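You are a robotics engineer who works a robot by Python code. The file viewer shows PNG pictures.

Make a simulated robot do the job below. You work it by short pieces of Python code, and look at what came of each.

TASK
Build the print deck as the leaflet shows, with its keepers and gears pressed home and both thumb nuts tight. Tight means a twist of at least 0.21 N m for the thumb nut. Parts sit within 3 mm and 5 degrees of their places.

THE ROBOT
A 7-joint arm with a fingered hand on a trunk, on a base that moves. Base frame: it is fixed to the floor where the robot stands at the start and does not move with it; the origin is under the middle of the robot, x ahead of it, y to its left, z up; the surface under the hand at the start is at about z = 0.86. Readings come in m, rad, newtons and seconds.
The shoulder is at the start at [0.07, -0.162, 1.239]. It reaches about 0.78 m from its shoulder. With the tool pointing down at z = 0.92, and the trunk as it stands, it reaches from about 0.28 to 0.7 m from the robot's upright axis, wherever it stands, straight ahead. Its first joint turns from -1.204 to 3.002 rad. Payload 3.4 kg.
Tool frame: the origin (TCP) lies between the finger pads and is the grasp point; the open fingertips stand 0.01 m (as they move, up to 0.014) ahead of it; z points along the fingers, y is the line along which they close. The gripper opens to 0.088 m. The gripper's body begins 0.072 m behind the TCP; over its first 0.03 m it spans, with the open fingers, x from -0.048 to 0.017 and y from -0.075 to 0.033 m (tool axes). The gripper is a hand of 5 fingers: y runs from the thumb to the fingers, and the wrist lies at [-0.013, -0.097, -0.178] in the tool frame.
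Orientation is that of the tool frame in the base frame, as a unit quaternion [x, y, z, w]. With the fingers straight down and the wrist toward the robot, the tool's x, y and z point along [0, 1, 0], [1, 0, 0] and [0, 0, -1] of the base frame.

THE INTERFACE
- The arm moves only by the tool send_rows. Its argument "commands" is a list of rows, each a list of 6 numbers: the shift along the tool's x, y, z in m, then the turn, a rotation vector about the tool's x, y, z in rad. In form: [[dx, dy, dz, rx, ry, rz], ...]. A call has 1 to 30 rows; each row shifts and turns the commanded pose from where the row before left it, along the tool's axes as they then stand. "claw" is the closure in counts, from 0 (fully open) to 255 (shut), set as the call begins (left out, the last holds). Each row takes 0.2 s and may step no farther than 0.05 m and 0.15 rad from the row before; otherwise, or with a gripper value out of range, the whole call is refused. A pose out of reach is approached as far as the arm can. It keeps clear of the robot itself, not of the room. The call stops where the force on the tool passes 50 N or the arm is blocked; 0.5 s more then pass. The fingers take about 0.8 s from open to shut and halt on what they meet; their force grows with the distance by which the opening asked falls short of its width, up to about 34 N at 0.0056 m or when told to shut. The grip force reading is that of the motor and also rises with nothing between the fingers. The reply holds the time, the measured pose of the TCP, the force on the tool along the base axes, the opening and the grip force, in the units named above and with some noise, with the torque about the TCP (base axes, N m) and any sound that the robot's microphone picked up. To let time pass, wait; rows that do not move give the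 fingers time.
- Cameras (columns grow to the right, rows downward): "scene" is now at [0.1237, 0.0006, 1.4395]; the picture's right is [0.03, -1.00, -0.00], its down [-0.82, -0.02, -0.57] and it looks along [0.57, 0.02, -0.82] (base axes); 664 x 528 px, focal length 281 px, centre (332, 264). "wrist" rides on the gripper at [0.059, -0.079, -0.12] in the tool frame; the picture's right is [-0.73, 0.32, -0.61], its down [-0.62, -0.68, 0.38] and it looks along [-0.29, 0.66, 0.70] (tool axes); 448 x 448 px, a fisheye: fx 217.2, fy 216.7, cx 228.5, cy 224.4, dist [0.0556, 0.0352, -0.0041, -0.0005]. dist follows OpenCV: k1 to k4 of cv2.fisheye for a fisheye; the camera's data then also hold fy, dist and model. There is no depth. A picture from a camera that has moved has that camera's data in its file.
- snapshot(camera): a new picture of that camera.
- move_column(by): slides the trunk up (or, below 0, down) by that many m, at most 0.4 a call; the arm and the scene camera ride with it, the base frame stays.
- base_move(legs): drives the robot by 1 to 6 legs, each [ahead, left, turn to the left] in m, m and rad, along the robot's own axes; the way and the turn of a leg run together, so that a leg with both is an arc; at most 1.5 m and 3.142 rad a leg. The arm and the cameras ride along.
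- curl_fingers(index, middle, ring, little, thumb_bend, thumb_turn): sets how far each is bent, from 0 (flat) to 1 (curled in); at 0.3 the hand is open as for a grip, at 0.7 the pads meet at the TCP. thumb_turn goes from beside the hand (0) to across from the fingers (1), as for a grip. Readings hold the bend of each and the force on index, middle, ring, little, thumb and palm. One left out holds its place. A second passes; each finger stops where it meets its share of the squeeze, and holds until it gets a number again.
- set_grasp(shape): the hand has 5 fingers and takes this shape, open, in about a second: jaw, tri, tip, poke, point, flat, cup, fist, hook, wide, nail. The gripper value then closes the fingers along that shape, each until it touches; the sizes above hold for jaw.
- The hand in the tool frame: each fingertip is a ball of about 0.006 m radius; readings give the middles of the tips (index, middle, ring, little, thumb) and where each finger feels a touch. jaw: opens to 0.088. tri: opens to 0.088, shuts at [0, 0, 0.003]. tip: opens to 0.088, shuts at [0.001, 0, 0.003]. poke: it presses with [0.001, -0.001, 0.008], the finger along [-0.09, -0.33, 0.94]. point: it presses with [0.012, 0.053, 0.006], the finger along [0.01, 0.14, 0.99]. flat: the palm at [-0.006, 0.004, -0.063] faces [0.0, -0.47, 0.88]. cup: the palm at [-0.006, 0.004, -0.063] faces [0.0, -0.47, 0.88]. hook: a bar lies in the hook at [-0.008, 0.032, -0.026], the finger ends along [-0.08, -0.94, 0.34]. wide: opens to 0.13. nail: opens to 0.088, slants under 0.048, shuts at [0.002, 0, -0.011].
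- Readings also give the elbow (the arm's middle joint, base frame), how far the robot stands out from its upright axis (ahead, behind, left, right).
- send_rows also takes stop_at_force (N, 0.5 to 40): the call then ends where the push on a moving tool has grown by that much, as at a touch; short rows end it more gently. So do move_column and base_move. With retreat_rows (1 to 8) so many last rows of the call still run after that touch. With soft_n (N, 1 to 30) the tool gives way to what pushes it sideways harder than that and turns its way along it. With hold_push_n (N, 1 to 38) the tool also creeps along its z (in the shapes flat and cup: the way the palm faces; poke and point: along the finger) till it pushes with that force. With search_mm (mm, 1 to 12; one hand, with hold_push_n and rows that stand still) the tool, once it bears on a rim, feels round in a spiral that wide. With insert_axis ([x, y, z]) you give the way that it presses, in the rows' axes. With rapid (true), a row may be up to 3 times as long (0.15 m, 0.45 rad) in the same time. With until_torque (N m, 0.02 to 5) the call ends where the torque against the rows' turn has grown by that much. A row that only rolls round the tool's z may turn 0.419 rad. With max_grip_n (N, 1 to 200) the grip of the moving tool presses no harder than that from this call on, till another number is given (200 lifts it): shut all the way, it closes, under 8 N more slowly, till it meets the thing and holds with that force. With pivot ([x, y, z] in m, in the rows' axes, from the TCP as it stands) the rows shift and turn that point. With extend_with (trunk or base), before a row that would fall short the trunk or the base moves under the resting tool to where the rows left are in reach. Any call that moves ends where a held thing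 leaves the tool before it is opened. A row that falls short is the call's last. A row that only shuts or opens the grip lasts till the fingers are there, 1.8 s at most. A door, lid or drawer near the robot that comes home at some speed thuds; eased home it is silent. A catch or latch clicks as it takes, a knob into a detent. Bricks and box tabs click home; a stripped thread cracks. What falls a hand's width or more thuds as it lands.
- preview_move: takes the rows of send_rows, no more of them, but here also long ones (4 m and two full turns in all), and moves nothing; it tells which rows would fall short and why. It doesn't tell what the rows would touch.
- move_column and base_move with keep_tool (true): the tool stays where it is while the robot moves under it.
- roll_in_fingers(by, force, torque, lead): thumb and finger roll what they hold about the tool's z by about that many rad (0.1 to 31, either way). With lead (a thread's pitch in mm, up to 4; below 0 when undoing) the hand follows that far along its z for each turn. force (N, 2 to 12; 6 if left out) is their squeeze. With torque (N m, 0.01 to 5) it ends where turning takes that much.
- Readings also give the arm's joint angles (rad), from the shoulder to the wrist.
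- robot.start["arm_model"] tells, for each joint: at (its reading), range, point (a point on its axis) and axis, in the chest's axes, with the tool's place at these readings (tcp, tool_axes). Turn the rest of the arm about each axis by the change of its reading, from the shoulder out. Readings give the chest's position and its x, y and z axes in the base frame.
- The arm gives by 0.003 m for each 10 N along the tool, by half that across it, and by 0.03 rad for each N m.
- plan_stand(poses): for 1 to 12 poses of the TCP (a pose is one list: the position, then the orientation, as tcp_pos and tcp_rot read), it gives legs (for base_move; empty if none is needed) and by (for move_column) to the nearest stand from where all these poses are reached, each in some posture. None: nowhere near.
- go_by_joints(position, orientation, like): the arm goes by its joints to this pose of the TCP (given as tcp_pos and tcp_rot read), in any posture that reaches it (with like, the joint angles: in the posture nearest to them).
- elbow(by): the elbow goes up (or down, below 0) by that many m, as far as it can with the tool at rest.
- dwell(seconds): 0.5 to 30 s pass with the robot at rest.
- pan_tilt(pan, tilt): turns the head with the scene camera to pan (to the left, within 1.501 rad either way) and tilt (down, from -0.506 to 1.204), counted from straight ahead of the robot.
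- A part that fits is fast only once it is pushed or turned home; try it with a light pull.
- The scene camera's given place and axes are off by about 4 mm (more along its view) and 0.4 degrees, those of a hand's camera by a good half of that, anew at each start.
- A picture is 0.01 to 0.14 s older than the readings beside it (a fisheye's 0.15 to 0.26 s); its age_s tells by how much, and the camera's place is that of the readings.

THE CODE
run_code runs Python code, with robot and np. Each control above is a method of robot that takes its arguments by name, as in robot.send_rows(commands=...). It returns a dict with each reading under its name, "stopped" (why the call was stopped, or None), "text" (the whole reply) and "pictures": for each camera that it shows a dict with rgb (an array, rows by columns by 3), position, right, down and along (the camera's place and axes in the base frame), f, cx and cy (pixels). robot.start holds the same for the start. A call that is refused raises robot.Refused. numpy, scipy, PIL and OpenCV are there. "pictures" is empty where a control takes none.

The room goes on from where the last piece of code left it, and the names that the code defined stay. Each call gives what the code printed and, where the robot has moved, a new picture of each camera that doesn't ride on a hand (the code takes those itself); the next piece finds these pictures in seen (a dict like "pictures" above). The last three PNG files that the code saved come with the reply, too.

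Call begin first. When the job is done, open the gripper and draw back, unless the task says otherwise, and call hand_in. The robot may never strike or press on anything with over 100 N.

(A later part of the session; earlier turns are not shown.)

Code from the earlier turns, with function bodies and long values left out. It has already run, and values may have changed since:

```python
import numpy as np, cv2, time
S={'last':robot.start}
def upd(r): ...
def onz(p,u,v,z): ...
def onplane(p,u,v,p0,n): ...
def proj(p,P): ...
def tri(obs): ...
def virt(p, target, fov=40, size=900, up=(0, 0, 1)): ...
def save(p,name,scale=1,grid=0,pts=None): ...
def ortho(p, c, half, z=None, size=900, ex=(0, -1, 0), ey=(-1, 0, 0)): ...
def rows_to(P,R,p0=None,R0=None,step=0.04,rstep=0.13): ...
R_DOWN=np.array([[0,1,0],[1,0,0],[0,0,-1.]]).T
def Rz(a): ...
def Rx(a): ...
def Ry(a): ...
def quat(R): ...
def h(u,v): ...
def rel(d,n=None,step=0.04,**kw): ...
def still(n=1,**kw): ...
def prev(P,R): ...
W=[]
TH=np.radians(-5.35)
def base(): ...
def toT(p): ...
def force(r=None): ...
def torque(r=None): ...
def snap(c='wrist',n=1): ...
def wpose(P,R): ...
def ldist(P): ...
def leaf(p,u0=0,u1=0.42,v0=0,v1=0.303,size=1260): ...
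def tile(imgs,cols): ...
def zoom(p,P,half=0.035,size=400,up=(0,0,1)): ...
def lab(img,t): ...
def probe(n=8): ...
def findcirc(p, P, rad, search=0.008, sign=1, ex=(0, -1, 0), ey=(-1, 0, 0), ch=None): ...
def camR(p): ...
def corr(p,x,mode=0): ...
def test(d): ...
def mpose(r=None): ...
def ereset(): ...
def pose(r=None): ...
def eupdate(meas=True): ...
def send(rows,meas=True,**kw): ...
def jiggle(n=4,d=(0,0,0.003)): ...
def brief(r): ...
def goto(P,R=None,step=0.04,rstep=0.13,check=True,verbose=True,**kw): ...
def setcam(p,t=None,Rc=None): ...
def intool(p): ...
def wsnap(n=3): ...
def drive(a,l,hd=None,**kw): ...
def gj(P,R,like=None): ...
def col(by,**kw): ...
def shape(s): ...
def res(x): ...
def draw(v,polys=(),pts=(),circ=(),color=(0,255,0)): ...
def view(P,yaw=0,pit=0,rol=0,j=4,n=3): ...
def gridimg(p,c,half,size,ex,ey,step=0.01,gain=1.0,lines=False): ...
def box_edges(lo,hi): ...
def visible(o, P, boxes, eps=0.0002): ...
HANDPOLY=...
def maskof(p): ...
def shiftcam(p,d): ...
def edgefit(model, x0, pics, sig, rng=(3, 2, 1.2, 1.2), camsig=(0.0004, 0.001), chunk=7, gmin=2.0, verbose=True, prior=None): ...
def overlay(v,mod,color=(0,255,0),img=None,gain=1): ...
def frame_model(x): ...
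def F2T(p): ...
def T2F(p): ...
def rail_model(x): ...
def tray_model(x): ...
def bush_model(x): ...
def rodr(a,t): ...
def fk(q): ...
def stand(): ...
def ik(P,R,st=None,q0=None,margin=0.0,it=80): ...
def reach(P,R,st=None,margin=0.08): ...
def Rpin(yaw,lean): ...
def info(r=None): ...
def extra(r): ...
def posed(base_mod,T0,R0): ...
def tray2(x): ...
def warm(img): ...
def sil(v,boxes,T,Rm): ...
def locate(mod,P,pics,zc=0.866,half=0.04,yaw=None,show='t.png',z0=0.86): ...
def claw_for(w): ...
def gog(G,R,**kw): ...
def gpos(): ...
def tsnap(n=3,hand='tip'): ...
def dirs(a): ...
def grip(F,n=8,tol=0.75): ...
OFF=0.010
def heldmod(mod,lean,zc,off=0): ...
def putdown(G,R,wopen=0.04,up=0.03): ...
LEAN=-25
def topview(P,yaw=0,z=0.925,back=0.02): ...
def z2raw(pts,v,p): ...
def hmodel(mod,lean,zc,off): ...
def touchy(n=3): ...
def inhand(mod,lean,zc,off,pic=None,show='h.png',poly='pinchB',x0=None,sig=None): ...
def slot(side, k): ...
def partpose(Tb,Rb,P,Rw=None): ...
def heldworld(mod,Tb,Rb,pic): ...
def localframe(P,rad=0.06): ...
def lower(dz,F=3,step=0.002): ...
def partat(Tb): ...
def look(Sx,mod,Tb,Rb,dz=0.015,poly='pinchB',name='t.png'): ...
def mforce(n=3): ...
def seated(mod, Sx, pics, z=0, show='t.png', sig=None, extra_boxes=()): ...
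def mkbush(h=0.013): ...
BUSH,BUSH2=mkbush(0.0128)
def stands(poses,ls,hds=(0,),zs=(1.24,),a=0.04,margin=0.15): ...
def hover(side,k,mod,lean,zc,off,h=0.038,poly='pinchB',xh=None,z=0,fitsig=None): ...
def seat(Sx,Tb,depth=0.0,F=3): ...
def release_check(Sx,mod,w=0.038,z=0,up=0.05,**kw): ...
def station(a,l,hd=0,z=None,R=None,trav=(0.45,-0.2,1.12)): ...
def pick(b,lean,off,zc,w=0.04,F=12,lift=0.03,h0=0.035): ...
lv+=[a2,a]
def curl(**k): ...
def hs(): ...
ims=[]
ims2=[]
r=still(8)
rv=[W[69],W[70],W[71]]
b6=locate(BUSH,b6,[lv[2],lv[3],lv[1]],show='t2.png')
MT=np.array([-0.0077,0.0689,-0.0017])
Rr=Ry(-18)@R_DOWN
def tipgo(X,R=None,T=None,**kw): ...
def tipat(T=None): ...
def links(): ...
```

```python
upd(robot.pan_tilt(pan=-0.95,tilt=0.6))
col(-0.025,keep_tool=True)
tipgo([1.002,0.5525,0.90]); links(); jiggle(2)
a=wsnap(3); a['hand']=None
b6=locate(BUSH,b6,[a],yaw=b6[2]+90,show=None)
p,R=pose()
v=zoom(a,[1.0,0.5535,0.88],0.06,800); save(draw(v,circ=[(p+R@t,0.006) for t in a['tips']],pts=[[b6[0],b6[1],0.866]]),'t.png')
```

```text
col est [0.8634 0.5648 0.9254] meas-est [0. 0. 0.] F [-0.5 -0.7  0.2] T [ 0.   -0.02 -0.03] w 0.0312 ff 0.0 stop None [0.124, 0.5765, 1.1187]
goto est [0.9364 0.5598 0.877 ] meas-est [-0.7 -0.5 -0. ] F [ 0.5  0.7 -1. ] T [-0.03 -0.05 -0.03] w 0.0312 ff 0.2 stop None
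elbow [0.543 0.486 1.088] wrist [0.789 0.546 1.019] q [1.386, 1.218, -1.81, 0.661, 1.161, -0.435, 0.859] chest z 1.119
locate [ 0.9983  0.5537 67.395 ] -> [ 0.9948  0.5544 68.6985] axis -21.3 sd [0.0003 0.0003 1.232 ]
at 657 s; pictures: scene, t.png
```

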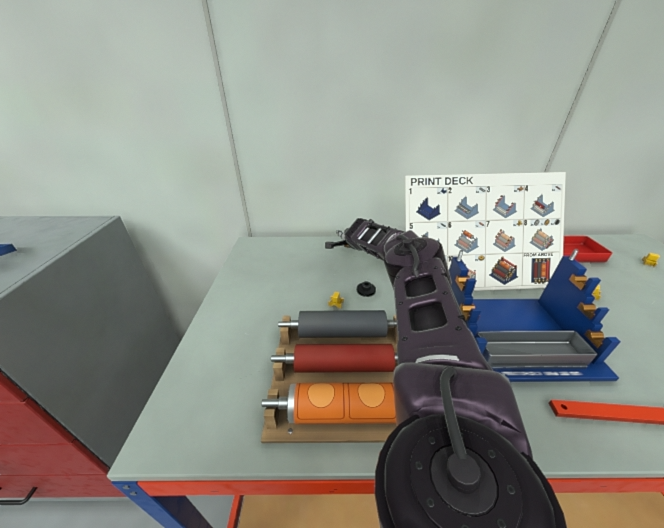

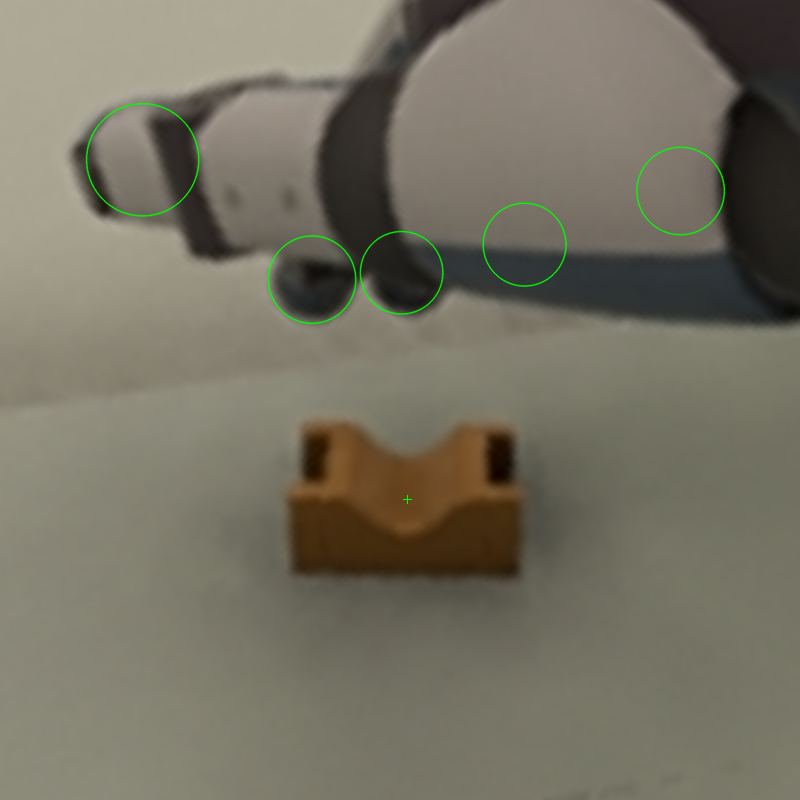

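```python
r=lower(0.03,3); print(tipat(),info(r)); f=mforce(); print(f,S['last']['touch'])
for i in range(4):
    r=rel([-0.005,0,0],n=2,meas=False); f0=force(r); f=mforce(); print(tipat(),f0.round(1),f.round(2),S['last']['finger forces'],S['last']['fingertips'][1])
a=wsnap(3); a['hand']=None; p,R=pose()
v=zoom(a,[0.98,0.5535,0.87],0.06,800); save(draw(v,circ=[(p+R@t,0.006) for t in a['tips']],pts=[[0.9983,0.5537,0.866]]),'t.png')
```

```text
[1.0018 0.5528 0.8765] est [0.9368 0.56   0.8535] meas-est [1.3 0.4 0. ] F [1.3 0.3 4.3] T [-0.06 -0.27  0.  ] w 0.0315 ff 3.1 stop stopped in row 15: the force on the tool changed by as much as was asked; the commanded pose now lies on the row's line, as far along as the tool got
   tips [[0.0071, 0.0647, -0.0042], [-0.009, 0.0676, -0.0008], [0.0341, 0.0477, -0.0388]]
   ff [3.2, 0.3, 1.3, 0.0, 0.0, 0.0] touch [[0.0051, 0.0616, -0.0015], [-0.0062, 0.0711, 0.0038], [-0.0239, 0.0648, -0.0014], None, None]
[0.0791 0.2284 2.85  ] [[0.0039, 0.0636, -0.0031], [-0.0058, 0.0726, 0.0026], [-0.0243, 0.067, -0.0024], None, None]
[0.9969 0.5527 0.8758] [-0.4  0.8  2.3] [0.03 0.26 2.07] [0.0, 0.8, 0.3, 0.1, 0.0, 0.1] [-0.0105, 0.068, -0.0015]
[0.9923 0.5527 0.8754] [0.2 1.1 2.2] [-0.   -0.18  1.03] [0.6, 0.3, 0.2, 0.0, 0.0, 0.1] [-0.0087, 0.0683, -0.0004]
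[0.9872 0.5526 0.8752] [0.7 1.4 1. ] [0.25 0.15 1.2 ] [1.0, 0.2, 0.4, 0.1, 0.1, 0.0] [-0.0094, 0.0684, -0.001]
[0.9822 0.5529 0.8749] [0.1 0.3 1.4] [ 0.05 -0.03  1.44] [0.9, 0.6, 0.5, 0.0, 0.0, 0.1] [-0.0088, 0.069, -0.0017]
at 672 s; pictures: scene, t.png
```

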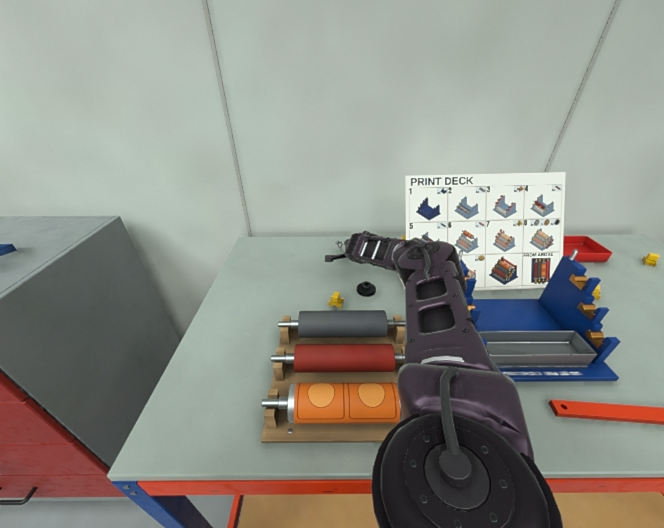

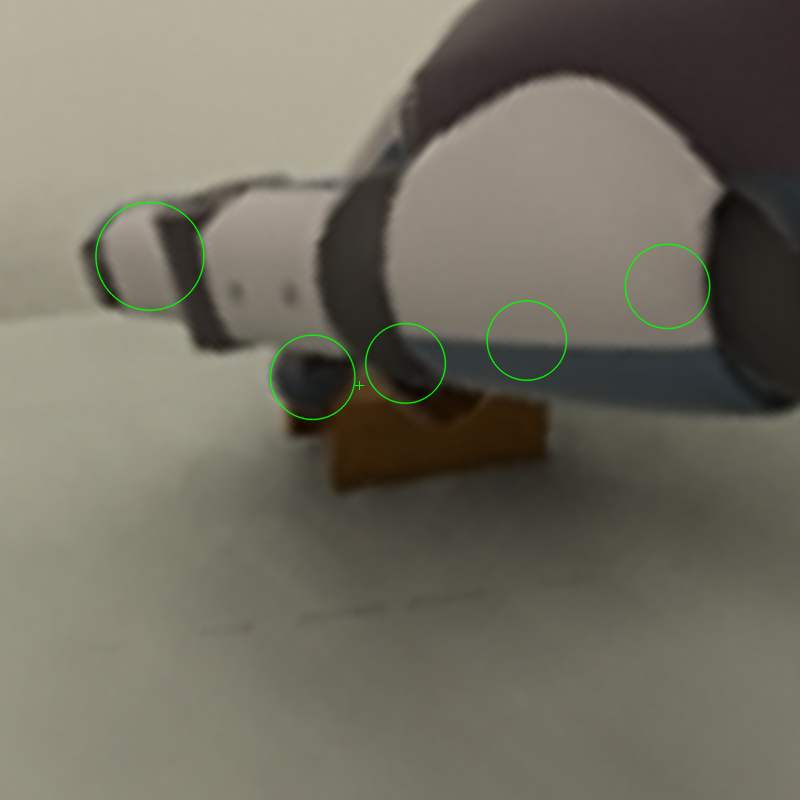

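```python
rel([0,0,-0.0005],meas=False)
for i in range(5):
    r=rel([-0.026,0.004,0],n=8,meas=False,stop_at_force=6); f0=force(r); print(tipat(),f0.round(1),S['last']['finger forces'],r['stopped'])
    if r['stopped']: break
rel([0,0,0.04]); links(); jiggle(2)
a=wsnap(3); a['hand']=None
b6=locate(BUSH,[0.85,0.573],[a],half=0.05)
```

```text
[0.9562 0.5569 0.8744] [ 0.7 -1.1  2.9] [0.0, 0.2, 3.0, 0.0, 0.0, 0.0] None
[0.9302 0.5609 0.8744] [1.3 0.5 3.5] [0.1, 0.8, 2.7, 0.1, 0.0, 0.0] None
[0.9042 0.5649 0.8744] [0.6 0.7 1.2] [0.5, 2.1, 0.1, 0.0, 0.0, 0.1] None
[0.8782 0.5689 0.8744] [0.1 0.7 1. ] [0.6, 1.5, 0.0, 0.1, 0.0, 0.0] None
[0.8522 0.5729 0.8744] [0.9 0.2 2.1] [1.2, 1.8, 0.0, 0.0, 0.0, 0.0] None
elbow [0.492 0.366 1.117] wrist [0.639 0.567 1.033] q [1.306, 1.651, -1.63, 1.758, 0.49, -0.962, 1.553] chest z 1.119
locate [  0.8564   0.5761 135.5641] -> [  0.8551   0.5764 132.3093] axis 42.3 sd [0.0003 0.0002 0.9468]
at 686 s; pictures: scene, t.png
```

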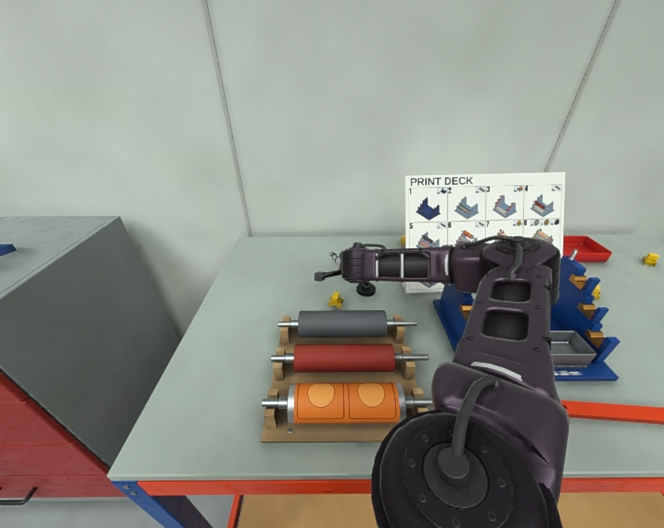

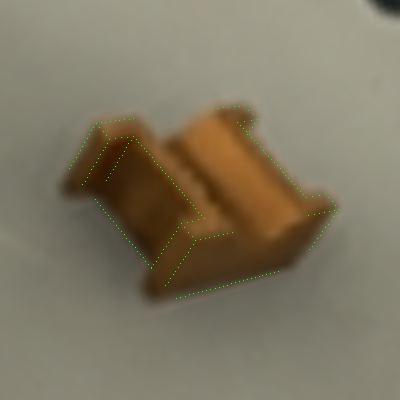

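```python
rel([0,0,0.05]); goto([0.82,0.58,0.97],Rpin(10,0)); shape('tip'); r=still(8,claw=claw_for(0.04)); print(info(r))
goto([0.88,0.545,0.94],Rpin(0,0)); links(); jiggle(2); a2=tsnap()
Rg=Rpin(b6[2],LEAN); ax,lat=dirs(b6[2])
print(prev(np.array([b6[0],b6[1],0.87])+0.01*lat,Rg)[:100])
gog(np.array([b6[0],b6[1],0.92])-0.02*lat,Rg); jiggle(2); a=tsnap(); links()
b6=locate(BUSH,b6,[a2,a]); lv+=[a2,a]
```

```text
goto est [0.8202 0.5801 0.9699] meas-est [ 1.6  0.7 -0.9] F [-0.1  0.1  0.9] T [-0.02 -0.    0.02] w 0.0313 ff 0.0 stop None
est [0.8202 0.5801 0.9699] meas-est [ 1.8  0.6 -1.2] F [ 0.4 -0.2  0.2] T [-0.01 -0.   -0.01] w 0.0405 ff 0.0 stop None
   tips [[0.0002, 0.0263, 0.0031], [-0.007, -0.0033, -0.0395], [0.0005, -0.0275, 0.0028]]
   ff [0.0, 0.0, 0.0, 0.0, 0.0, 0.0] touch None
goto est [0.88   0.5451 0.9399] meas-est [ 0.4  1.3 -1.1] F [-1.1 -0.4  0.3] T [ 0.   -0.01  0.  ] w 0.0403 ff 0.1 stop None
elbow [0.534 0.447 1.116] wrist [0.782 0.535 1.119] q [1.426, 1.361, -1.379, 0.871, 1.204, -1.012, 0.531] chest z 1.123
every row is in reach
fingertips at the last pose, as now bent (base frame): [[0.92, 0.516, 0.867], 
goto est [0.8677 0.5625 0.9227] meas-est [ 0.2 -0.3 -0.5] F [-0.5 -0.2 -1.2] T [-0.03 -0.01  0.  ] w 0.0403 ff 0.1 stop None
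elbow [0.523 0.419 1.112] wrist [0.752 0.545 1.091] q [1.316, 1.457, -1.398, 1.131, 1.206, -0.796, -0.105] chest z 1.123
locate [  0.8579   0.574  132.5678] -> [  0.8573   0.5752 132.0343] axis 42.0 sd [0.0003 0.0003 0.3675]
at 696 s; pictures: scene, t.png
```

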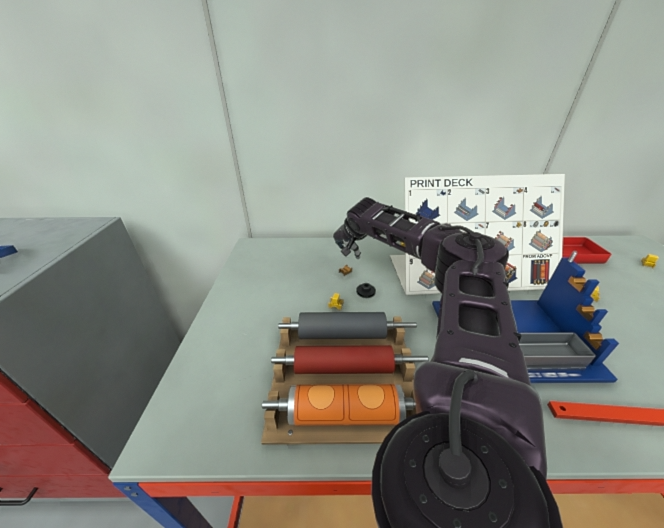

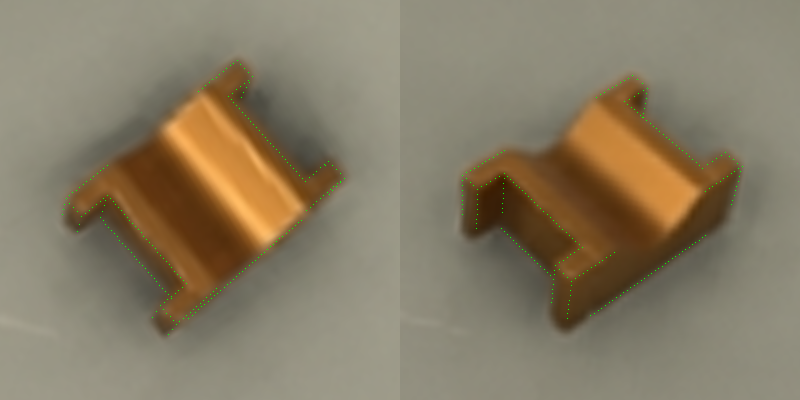

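```python
zc=pick(b6,LEAN,OFF,0.0078)
goto(pose()[0]+[-0.03,0,0.05])
Tb,Rb,xh=inhand(BUSH2,LEAN,zc,OFF)
col(0.1)
goto([0.58,0.72,1.08],Rpin(85,LEAN)); links()
drive(0.045,0.15,base()[2])
upd(robot.pan_tilt(pan=-0.6,tilt=0.85))
goto([0.53,0.347,1.04],Rpin(89,LEAN))
Sx,Tb,Rb,xh=hover(1,1,BUSH2,LEAN,zc,OFF,xh=xh); links()
e=seat(Sx,Tb); a=look(Sx,BUSH2,Tb,Rb,name='t2.png')
```

```text
est [0.8507 0.5844 0.8705] meas-est [ 0.1 -0.5  0.6] F [0.3 0.3 0.2] T [ 0.02  0.   -0.01] w 0.0206 ff 12.0 stop None
   tips [[0.0012, 0.0155, 0.0027], [-0.0075, -0.0031, -0.0456], [0.0008, -0.0159, 0.0019]]
   ff [10.8, 0.1, 0.0, 0.0, 10.7, 0.1] touch [[0.0014, 0.0119, 0.0033], None, None, None, [0.0008, -0.0124, 0.002]] mean force: [-0.08, -0.05, 0.03]

est [0.8507 0.5844 0.9005] meas-est [ 0.4 -0.3 -0.8] F [-0.1 -0.4 -1.2] T [0.03 0.   0.01] w 0.0206 ff 12.3 stop None
   tips [[0.0012, 0.0155, 0.0027], [-0.0077, -0.0019, -0.0489], [0.0014, -0.0161, 0.0018]]
   ff [10.6, 0.1, 0.1, 0.0, 10.6, 0.1] touch [[0.0009, 0.0123, 0.0025], None, None, None, [0.0017, -0.0125, 0.0016]] mean force: [0.05, -0.54, -0.19]
goto est [0.8207 0.5843 0.9505] meas-est [-0.5 -0.5  0. ] F [-0.1 -0.2  0.3] T [-0.03 -0.01  0.01] w 0.0206 ff 11.8 stop None
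inhand d(mm) [-0.94  0.22  0.5 ] rot(deg) [ 0.3  3.  -0.8] touch y -0.07 sd [ 0.3  0.2  0.3 14.1 25.  11.5]
col est [0.8204 0.5829 1.0481] meas-est [0. 0. 0.] F [-0.8  0.4 -0.4] T [0.02 0.02 0.01] w 0.0212 ff 12.4 stop None [0.1243, 0.5755, 1.2174]
  [pose filter reset: off by [0.0011 0.0033 0.0021] [ 0.003 -0.003  0.01 ] ]
goto est [0.5811 0.7233 1.0821] meas-est [0. 0. 0.] F [-0.5 -0.1 -1.4] T [-0.01 -0.   -0.01] w 0.021 ff 11.8 stop None
elbow [0.495 0.373 1.227] wrist [0.506 0.634 1.251] q [1.316, 1.634, -1.19, 2.327, 1.15, -1.075, 0.131] chest z 1.218
drive None a,l,hd 0.0406 0.1434 48.59 est [0.5591 0.2834 1.0827] meas-est [0. 0. 0.] F [-0.6  0.3 -1.2] T [-0.04  0.05  0.  ] w 0.021 ff 11.7 stop None
goto est [0.5302 0.3468 1.0399] meas-est [ 0.2 -0.2 -0.2] F [-0.6 -0.9 -1. ] T [-0.02 -0.01 -0.02] w 0.021 ff 12.1 stop None
inhand d(mm) [-0.73  0.26  0.79] rot(deg) [-0.4  4.4 -0.6] touch y -0.15 sd [ 0.3  0.2  0.3 13.1 22.9 12. ]
frame shift [-0.53  1.21  0.13] [0.42 0.29 0.41]
correction [-0.92  1.58 -0.19]
elbow [ 0.508 -0.001  1.174] wrist [0.459 0.252 1.121] q [1.007, 1.353, -1.346, 2.267, 0.531, -0.965, 0.433] chest z 1.218
est [0.5347 0.3484 0.9327] meas-est [-0.2  0.3  0. ] F [ 0.7 -0.6 -0.8] T [-0.05 -0.05 -0.01] w 0.0205 ff 11.6 stop stopped in row 15: the force on the tool changed by as much as was asked; the commanded pose now lies on the row's line, as far along as the tool got
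   tips [[0.0012, 0.0155, 0.0027], [-0.0077, -0.0019, -0.0489], [0.0001, -0.0162, 0.0016]]
   ff [10.4, 0.1, 0.2, 0.1, 10.3, 0.0] touch [[0.0007, 0.0124, 0.0027], None, None, None, [-0.0002, -0.012, 0.0019]] stopped in row 15: the force on the tool changed by as much 
part - seat [-0.  -0.  13.1]
at 725 s; pictures: scene, h.png, t.png, t2.png
```

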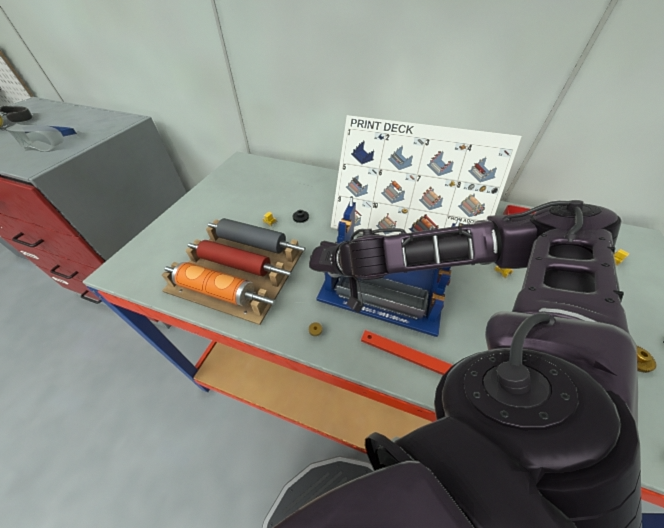

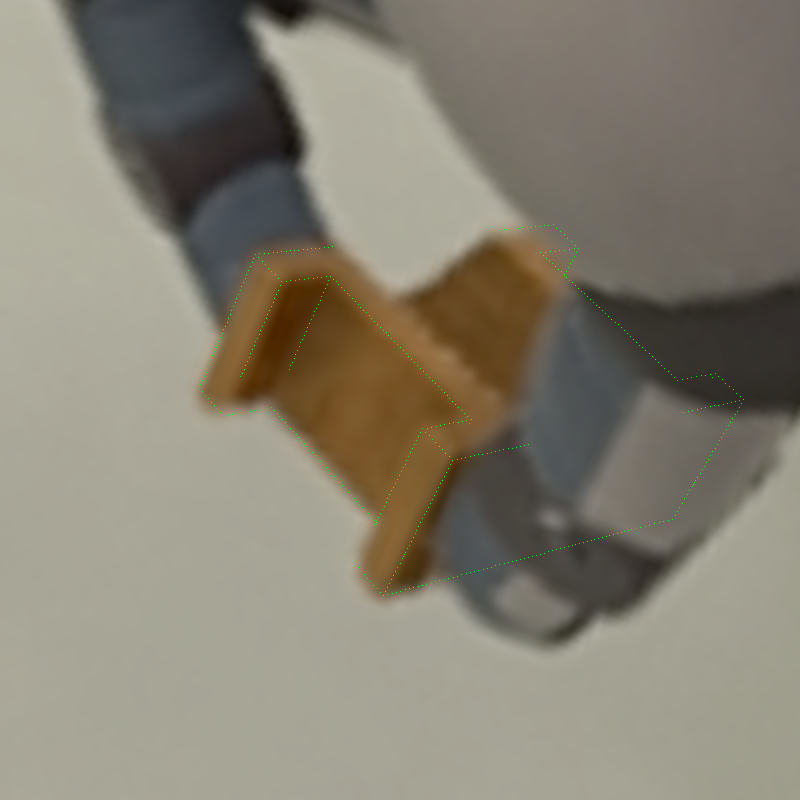

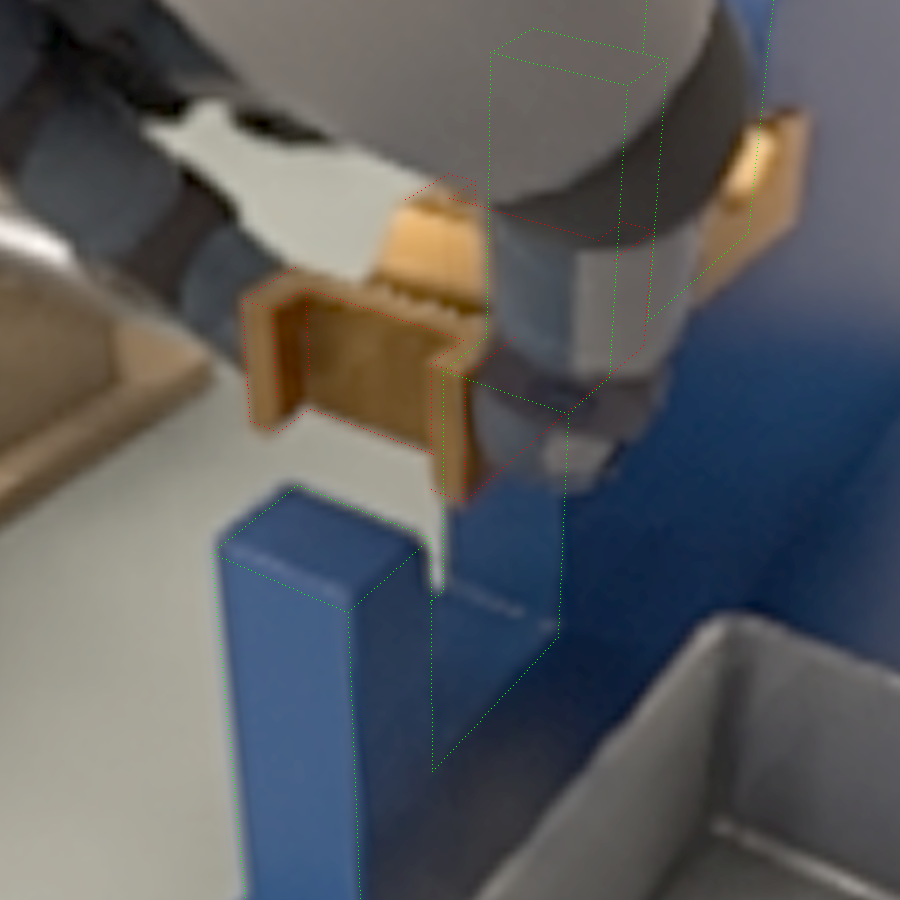

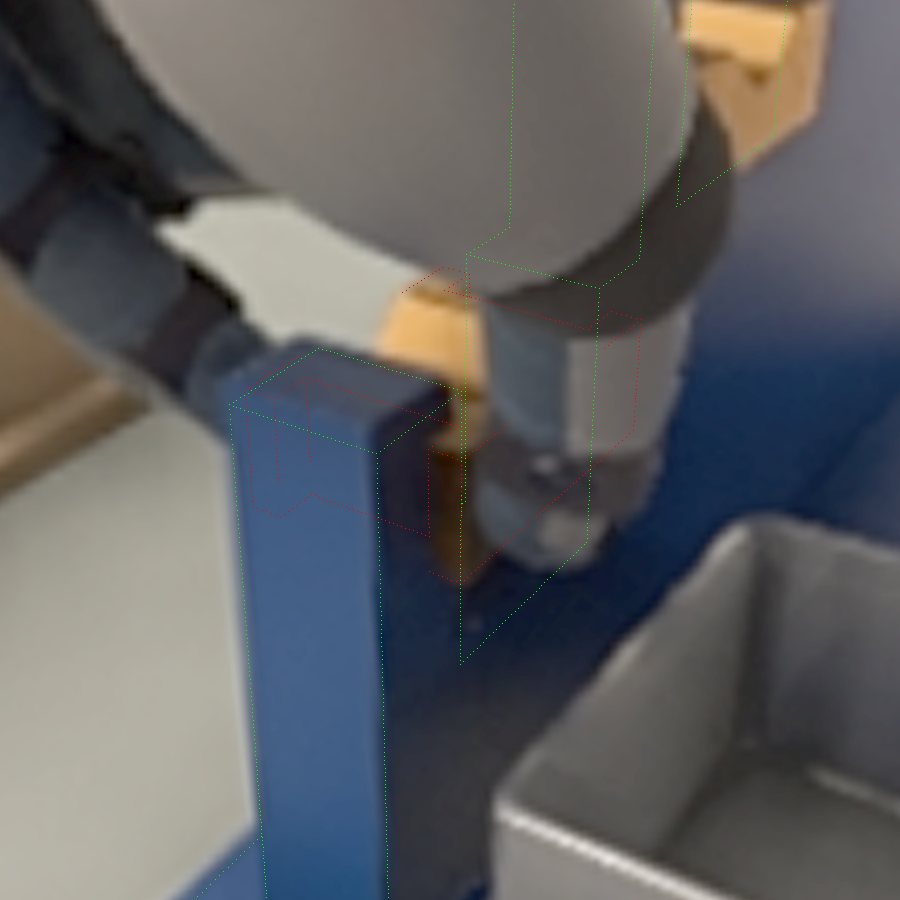

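```python
e=seat(Sx,Tb); print(mforce())
if e[2]<0.0045: x=release_check(slot(1,1),BUSH2)
```

```text
est [0.5347 0.3484 0.9223] meas-est [ 0.2 -0.6  0. ] F [2.6 0.1 0.2] T [ 0.   -0.02  0.  ] w 0.0203 ff 11.8 stop stopped in row 8: the force on the tool changed by as much as was asked; the commanded pose now lies on the row's line, as far along as the tool got
   tips [[0.0012, 0.0155, 0.0027], [-0.0077, -0.0019, -0.0489], [0.0008, -0.0163, 0.0022]]
   ff [10.1, 0.0, 0.0, 0.0, 10.6, 0.1] touch [[0.0008, 0.0124, 0.003], None, None, None, [0.0016, -0.0122, 0.0021]] stopped in row 8: the force on the tool changed by as much a
part - seat [-0.  -0.1  2.7]
[ 2.4981 -0.0774  0.6   ]
est [0.5344 0.3482 0.9223] meas-est [-1.  -0.7  0.2] F [-0.7 -0.2  0.2] T [0.   0.   0.01] w 0.0378 ff 0.0 stop None
   tips [[0.0006, 0.0236, 0.0036], [-0.0068, -0.0023, -0.0401], [0.0002, -0.0263, 0.0033]]
   ff [0.0, 0.0, 0.0, 0.1, 0.0, 0.0] touch None mean force: [0.95, 0.07, 0.31]
 frame shift [0.  0.4 0.4]
 frame shift [-0.4  0.2 -0. ]
seated d(mm) [0.  0.5 0. ] rot [-1.2  3.1  0.3]
at 735 s; pictures: scene, t.png
```

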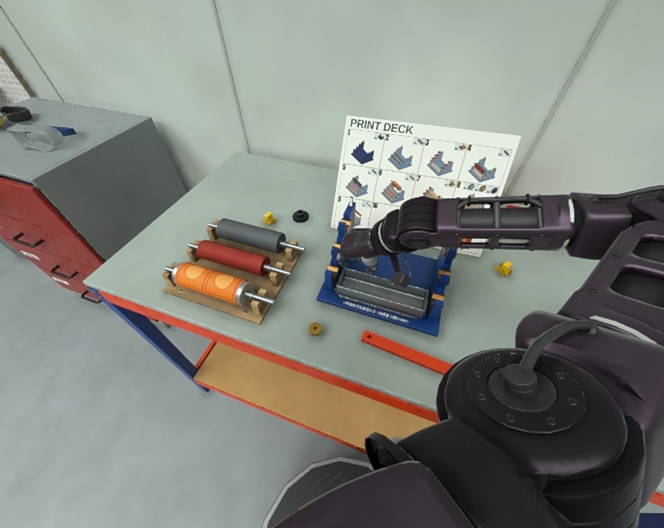

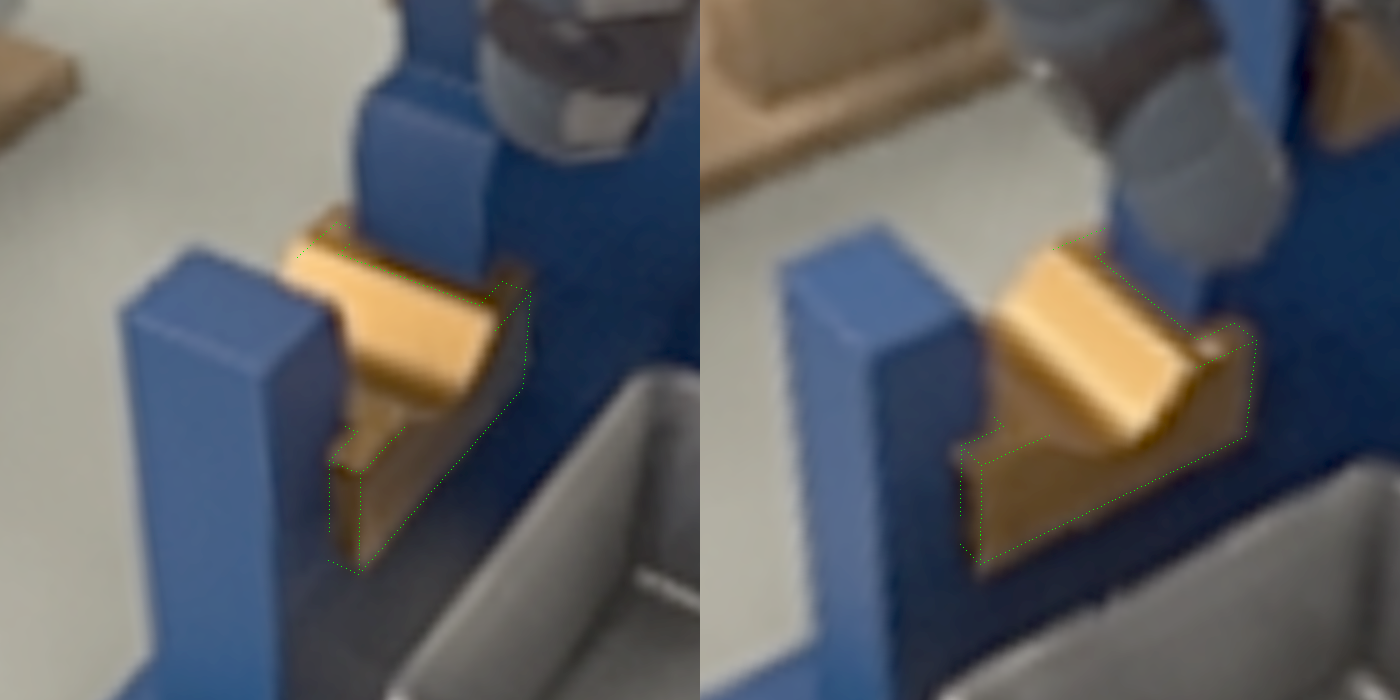

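```python
goto([0.52,0.30,1.10],Rpin(70,0),verbose=False)
drive(0.03,0.15,base()[2]); 
drive(0.03,0.15,TH); links()
col(0.03)
drive(0.03,0.58,TH)
upd(robot.pan_tilt(pan=0,tilt=0.9))
shape('fist')
rv=[]
for P,yaw,pit in [([0.58,0.53,1.03],0,0),([0.58,0.42,1.0],0,0),([0.58,0.64,1.0],0,0),([0.50,0.42,1.0],10,0),([0.50,0.64,1.0],10,0),([0.66,0.52,1.0],0,0),([0.55,0.50,1.0],70,0)]:
    try: rv.append(view(P,yaw,pit))
    except RuntimeError as e: print(P,e)
save(tile([gridimg(c,[0.52,0.59,0.91],(0.17,0.125),680,(0,-1,0),(-1,0,0),step=0.02) for c in rv[:6]],2),'t.png')
```

```text
drive None a,l,hd 0.0371 0.1505 48.3 est [0.5081 0.3064 1.0986] meas-est [0. 0. 0.] F [-0.5 -0.5 -0.5] T [-0.03 -0.02  0.02] w 0.0377 ff 0.1 stop None
drive None a,l,hd 0.0263 0.1522 -4.58 est [ 0.4352 -0.1346  1.1009] meas-est [0. 0. 0.] F [ 0.2 -1.1  1.3] T [0.01 0.01 0.  ] w 0.0377 ff 0.0 stop None
elbow [ 0.132 -0.319  1.225] wrist [ 0.343 -0.174  1.279] q [1.23, 1.564, -0.986, 2.248, 1.45, -1.173, 0.443] chest z 1.218
col est [ 0.4358 -0.1358  1.128 ] meas-est [0. 0. 0.] F [-0.4  0.1  0. ] T [-0.02 -0.01  0.  ] w 0.0377 ff 0.0 stop None [0.0443, 0.145, 1.2465]
drive None a,l,hd 0.0316 0.5784 -4.98 est [0.4389 0.2936 1.1294] meas-est [0. 0. 0.] F [ 0.6  0.2 -0.5] T [-0.01 -0.03  0.02] w 0.0377 ff 0.0 stop None
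at 778 s; pictures: scene, t.png
```

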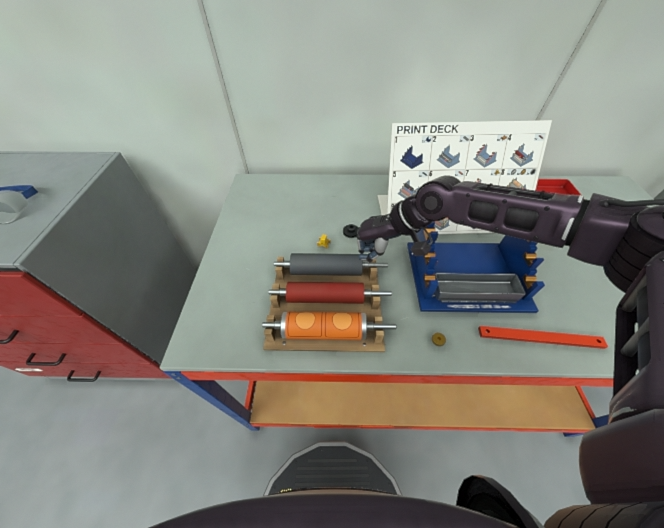

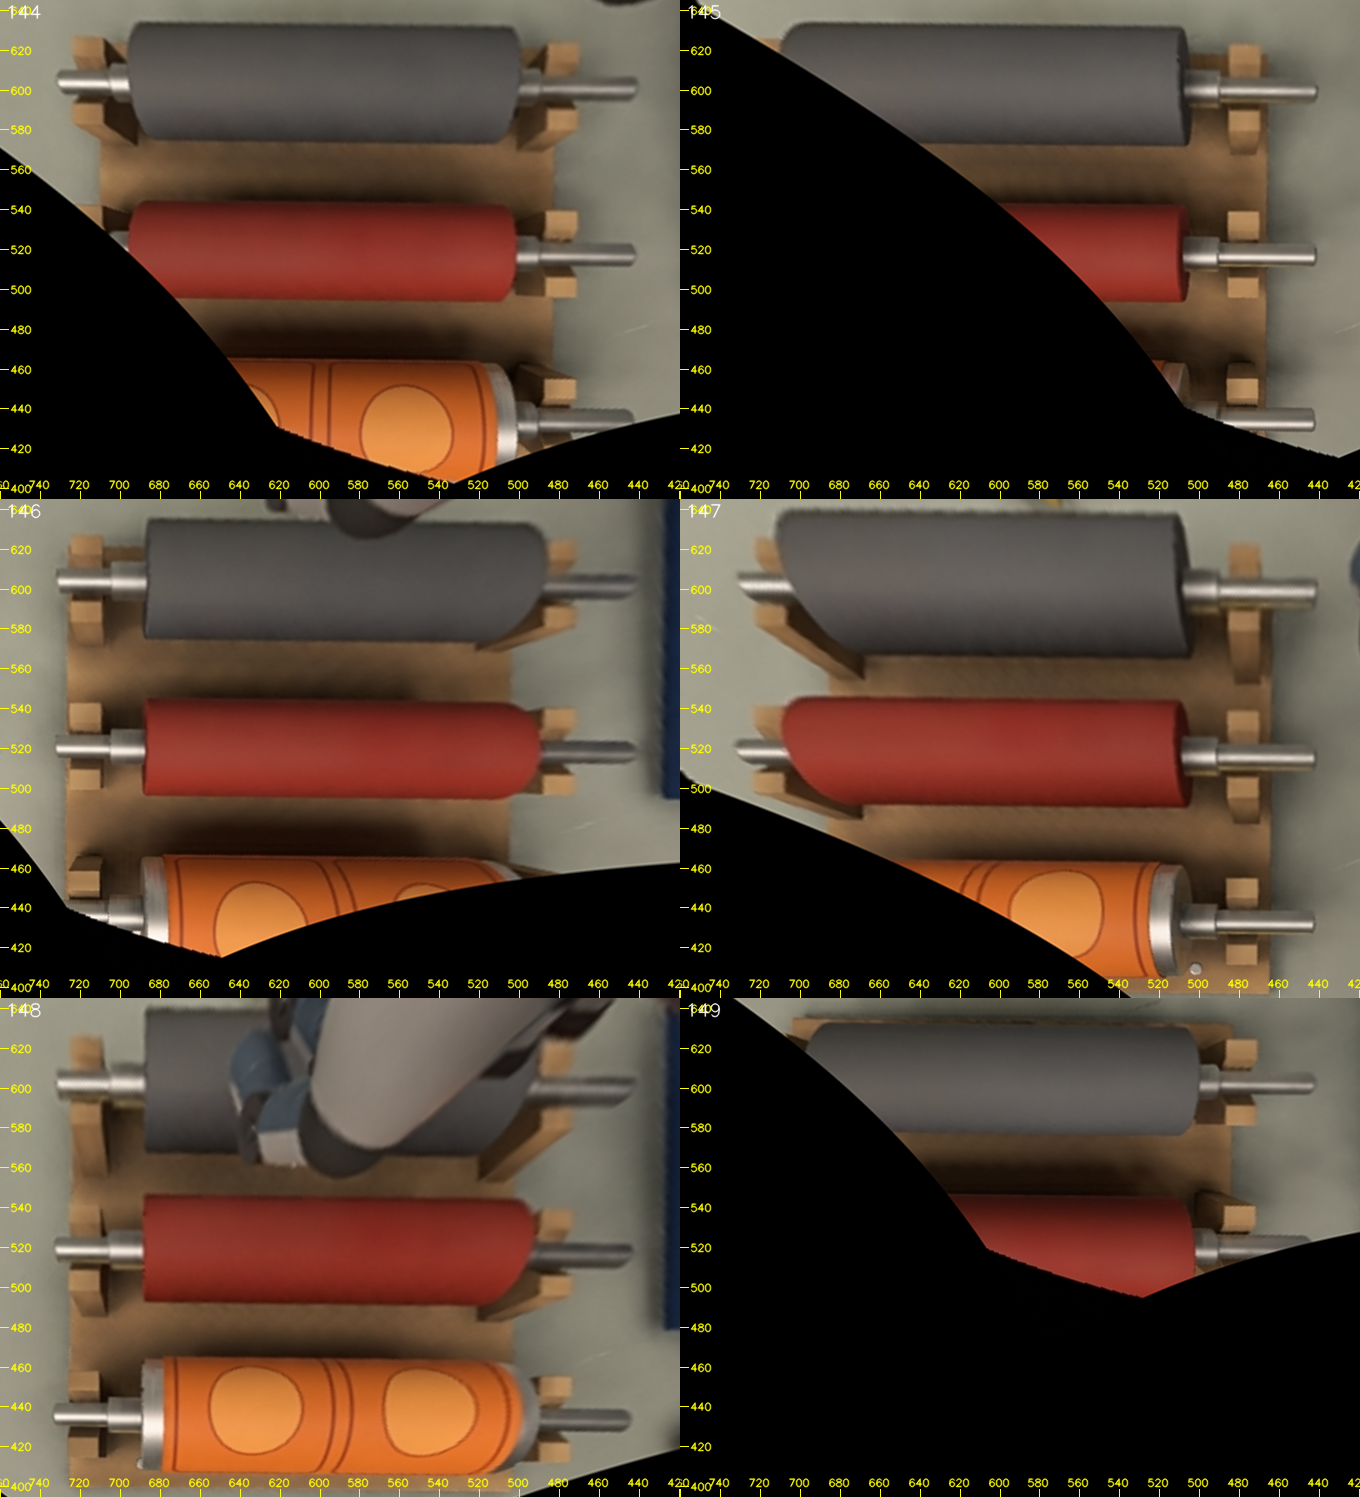

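```python
src=open('lib6.py').read()
src=src.replace("""    for lo,hi in boxes:
        lo=np.array(lo)+eps; hi=np.array(hi)-eps""","""    for bx in boxes:
        if isinstance(bx[0],str):
            _,y0,y1,r,cx,cz=bx; r=r*0.965-0.0001; ox,oz=o[0]-cx,o[2]-cz
            A=d[:,0]**2+d[:,2]**2+1e-15; B=ox*d[:,0]+oz*d[:,2]; C=ox*ox+oz*oz-r*r; di=B*B-A*C; sq=np.sqrt(np.maximum(di,0))
            with np.errstate(divide='ignore',invalid='ignore'):
                t1=(y0+eps-o[1])/d[:,1]; t2=(y1-eps-o[1])/d[:,1]
            tn=np.maximum((-B-sq)/A,np.minimum(t1,t2)); tf=np.minimum((-B+sq)/A,np.maximum(t1,t2))
            vis&=~((di>0)&(tn<tf)&(tn<1)&(tf>0)); continue
        lo,hi=bx
        lo=np.array(lo)+eps; hi=np.array(hi)-eps""")
src=src.replace("""        Ed,boxes,T,Rm=model(x); Ed=np.array(Ed); M=[]""","""        pc=getattr(model,'percam',False); M=[]
        if not pc: Ed,boxes,T,Rm=model(x); Ed=np.array(Ed)""")
src=src.replace("""            p=shiftcam(p0,D[k]); o=""","""            if pc: Ed,boxes,T,Rm=model(x,p0['position']); Ed=np.array(Ed)
            p=shiftcam(p0,D[k]); o=""")
src=src.replace("""Ed,_,T,Rm=model(xx); Ed=np.array(Ed); out=[]""","""out=[]
            if not pc: Ed,_,T,Rm=model(xx); Ed=np.array(Ed)""")
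src=src.replace("""                e=m[:,0].astype(int); P=""","""                if pc: Ed,_,T,Rm=model(xx,pics[k]['position']); Ed=np.array(Ed)
                e=m[:,0].astype(int); P=""")
src=src.replace("if L<3 or L>900","if L<2 or L>900")
open('lib6b.py','w').write(src); _hp=HANDPOLY; exec(src); HANDPOLY=_hp
def revolve(segs,T,Rm,cam,n=12,sil=True):
    o=Rm.T@(cam-T); Ed=[]; occ=[]; d=np.hypot(o[0],o[2]); a0=np.arctan2(o[2],o[0]); an=np.linspace(0,2*np.pi,n+1)
    for y0,y1,r in segs:
        occ.append(('c',y0,y1,r,0,0))
        for s in (1,-1):
            a=a0+s*np.arccos(min(1,r/d)); Ed.append(((r*np.cos(a),y0,r*np.sin(a)),(r*np.cos(a),y1,r*np.sin(a))))
        rr=r*2/(1+np.cos(np.pi/n))*0.995
        for y in (y0,y1):
            pts=np.stack([rr*np.cos(an),np.full(n+1,y),rr*np.sin(an)],1); Ed+=list(zip(pts[:-1],pts[1:]))
    return Ed,occ,T,Rm
def rsegs(r,hb=0.09,hc=0.107,yl=0.134,yr=0.156,rc=0.008,rs=0.006): return [(-hb,hb,r),(hb,hc,rc),(-hc,-hb,rc),(hc,yl,rs),(-yr,-hc,rs)]
def roller_model(x,cam):
    return revolve(rsegs(*x[5:]),np.array(x[:3]),Rz(x[3])@Rx(x[4]),cam,n=16)
roller_model.percam=True
RO={}
for nm,x0,r in (('red',0.5185,0.024),('grey',0.602,0.026),('orange',0.435,0.028)):
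    x,Dr,sd=edgefit(roller_model,[x0,0.598,0.91,-0.6,0,r,0.09,0.107,0.134,0.156,0.008,0.006],rv,[0.002,0.002,0.002,1,0.3,0.002,0.002,0.002,0.002,0.002,0.001,0.001]); RO[nm]=x; print(nm,x)
ims=[]
for nm,k,y in (('red',1,0.485),('red',2,0.705),('grey',1,0.485),('grey',2,0.705),('orange',3,0.485),('orange',4,0.705)):
    x=RO[nm]; ims.append(overlay(zoom(rv[k],[x[0],y,x[2]],0.05,500,up=(1,0,0)),roller_model(x,rv[k]['position'])))
save(tile(ims,2),'t.png')
```

```text
edgefit n 368 rms 0.56
red [ 0.5197  0.5983  0.9046 -0.6634 -0.0007  0.0249  0.0896  0.1066  0.1338  0.1556  0.0091  0.006 ]
edgefit n 331 rms 0.51
grey [ 0.6045  0.5976  0.9045 -0.5935  0.0842  0.0279  0.0895  0.1066  0.1333  0.1553  0.009   0.006 ]
edgefit n 244 rms 0.65
orange [ 0.4349  0.599   0.9055 -0.6528  0.0327  0.0293  0.0895  0.1069  0.1337  0.1565  0.009   0.0059]
at 778 s; pictures: t.png
```

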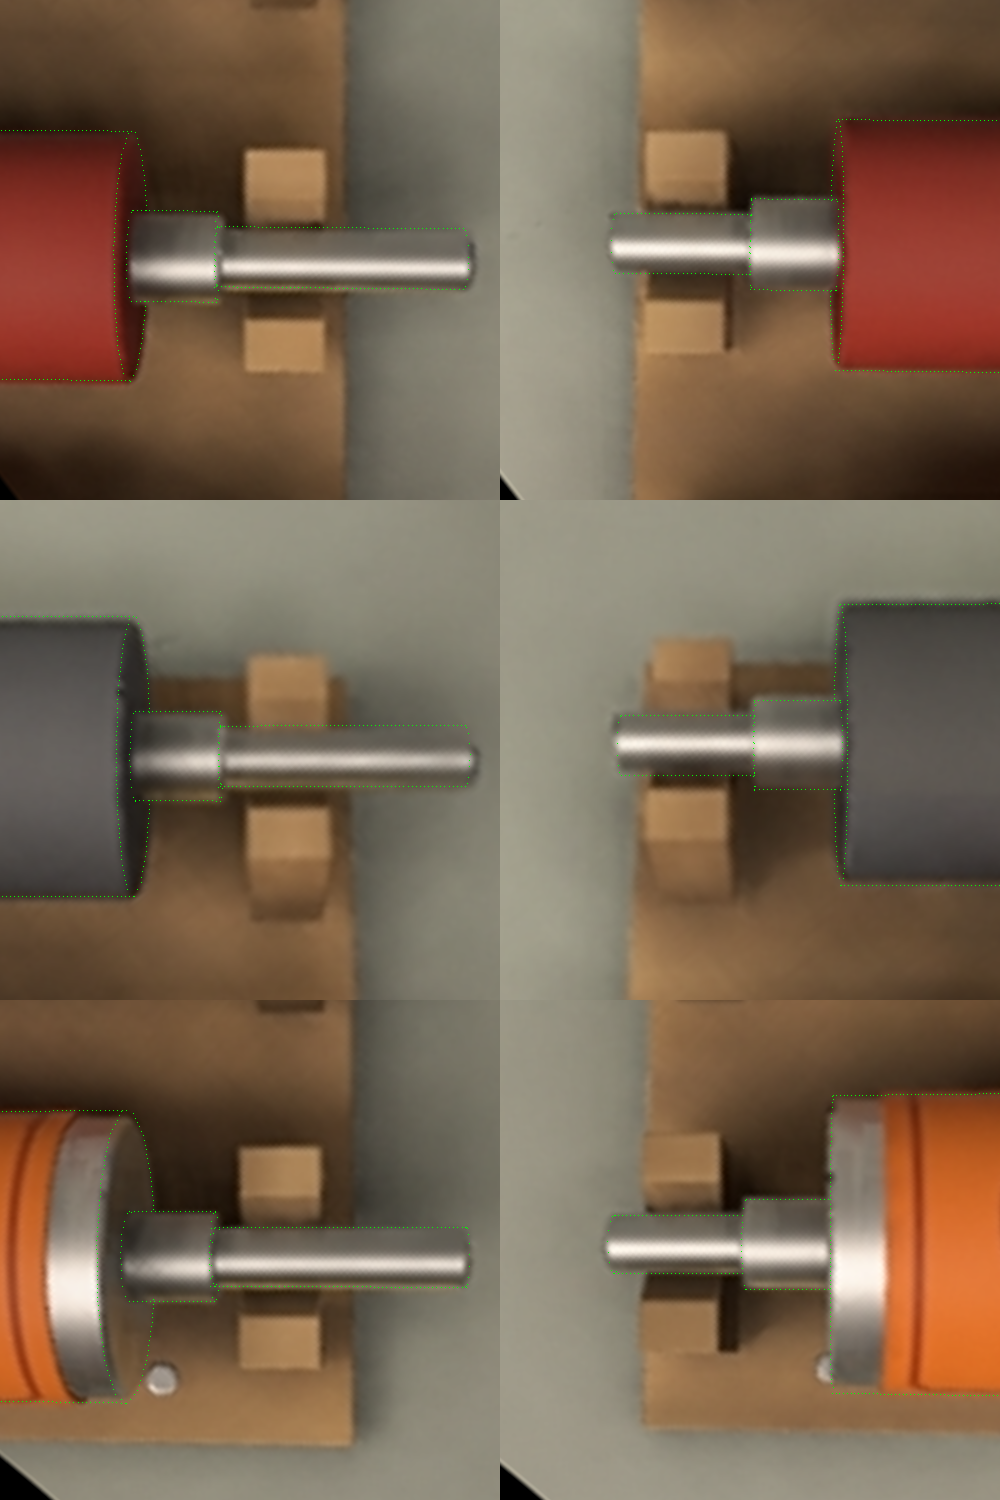

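```python
goto([0.52,0.55,1.02],R_DOWN,verbose=False); shape('jaw'); r=still(6,claw=claw_for(0.064)); print(info(r),r['fingertips'])
x=RO['red']; Rg=Rz(x[3])@R_DOWN; P=np.array([x[0]+0.0005,x[1],x[2]+0.0015])
goto(P+[0,0,0.05],Rg); jiggle(4); goto(P+[0,0,0.05],Rg,verbose=False)
r=lower(0.05,3,step=0.004); print(info(r))
if not r['stopped']:
    r=grip(30); print(info(r),r['fingertips'],extra(r))
    r=rel([0,0,0.004],n=2,meas=False); print(mforce(),torque())
    r=rel([0,0,0.012],n=3,meas=False); f=mforce(5); print(f,info(),S['last']['fingertips'])
a=tsnap(hand='open'); save(a,'w.png',2)
```

```text
est [0.52   0.55   1.0202] meas-est [-0.1  0.   0.7] F [ 0.   0.6 -1.4] T [-0.05 -0.01  0.01] w 0.0614 ff 0.1 stop None
   tips [[0.0055, 0.038, 0.003], [-0.0089, 0.0381, 0.0043], [-0.0001, -0.0377, 0.0023]]
   ff [0.1, 0.1, 0.0, 0.0, 0.0, 0.1] touch None [[0.0055, 0.038, 0.003], [-0.0089, 0.0381, 0.0043], [-0.0233, 0.0382, 0.0002], [-0.0343, 0.0392, -0.012], [-0.0001, -0.0377, 0.0023]]
goto est [0.5201 0.5984 0.9561] meas-est [-0.8  1.5 -0.2] F [-0.8  0.5 -0.4] T [-0.03 -0.01 -0.02] w 0.0614 ff 0.0 stop None
est [0.5203 0.5983 0.9061] meas-est [ 0.8  0.4 -0.2] F [-0.5  0.8 -0.2] T [-0.02  0.04  0.02] w 0.0614 ff 0.1 stop None
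   tips [[0.0055, 0.038, 0.003], [-0.0089, 0.0381, 0.0043], [-0.0001, -0.0377, 0.0023]]
   ff [0.1, 0.1, 0.0, 0.0, 0.0, 0.1] touch None
est [0.5203 0.5983 0.9061] meas-est [ 0.6  0.8 -0.2] F [-0.1  0.9 -0.8] T [0.04 0.06 0.19] w 0.0357 ff 30.1 stop None
   tips [[0.0037, 0.0271, 0.0027], [-0.0093, 0.0276, 0.0027], [0.0003, -0.0286, 0.0034]]
   ff [15.4, 8.2, 3.6, 1.9, 29.1, 0.0] touch [[0.0041, 0.0244, 0.003], [-0.0107, 0.0236, 0.0029], [-0.0227, 0.0252, -0.0002], [-0.0356, 0.0231, -0.0093], [-0.0003, -0.0247, 0.002]] [[0.0037, 0.0271, 0.0027], [-0.0093, 0.0276, 0.0027], [-0.0231, 0.0285, -0.0003], [-0.0354, 0.026, -0.0099], [0.0003, -0.0286, 0.0034]] mean force: [0.5, 0.09, 0.04]
[-0.4882  0.0648 -7.79  ] [0.038  0.0236 0.08  ]
[-0.089   0.0921 -9.39  ] est [0.5203 0.5983 0.9221] meas-est [0.3 0.1 0. ] F [ 0.1 -0.2 -9.4] T [-0.02  0.01 -0.01] w 0.0343 ff 29.6 stop None
   tips [[0.0046, 0.027, 0.0041], [-0.0089, 0.0264, 0.0032], [0.0009, -0.0282, 0.002]]
   ff [16.3, 7.9, 3.8, 2.7, 30.9, 0.1] touch [[0.0048, 0.0241, 0.0031], [-0.0092, 0.0237, 0.0031], [-0.0228, 0.0237, 0.0016], [-0.0359, 0.0215, -0.0088], [0.0009, -0.0247, 0.002]] [[0.0046, 0.027, 0.0041], [-0.0089, 0.0264, 0.0032], [-0.0234, 0.0279, 0.0005], [-0.0356, 0.0251, -0.0094], [0.0009, -0.0282, 0.002]]
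at 796 s; pictures: scene, w.png
```

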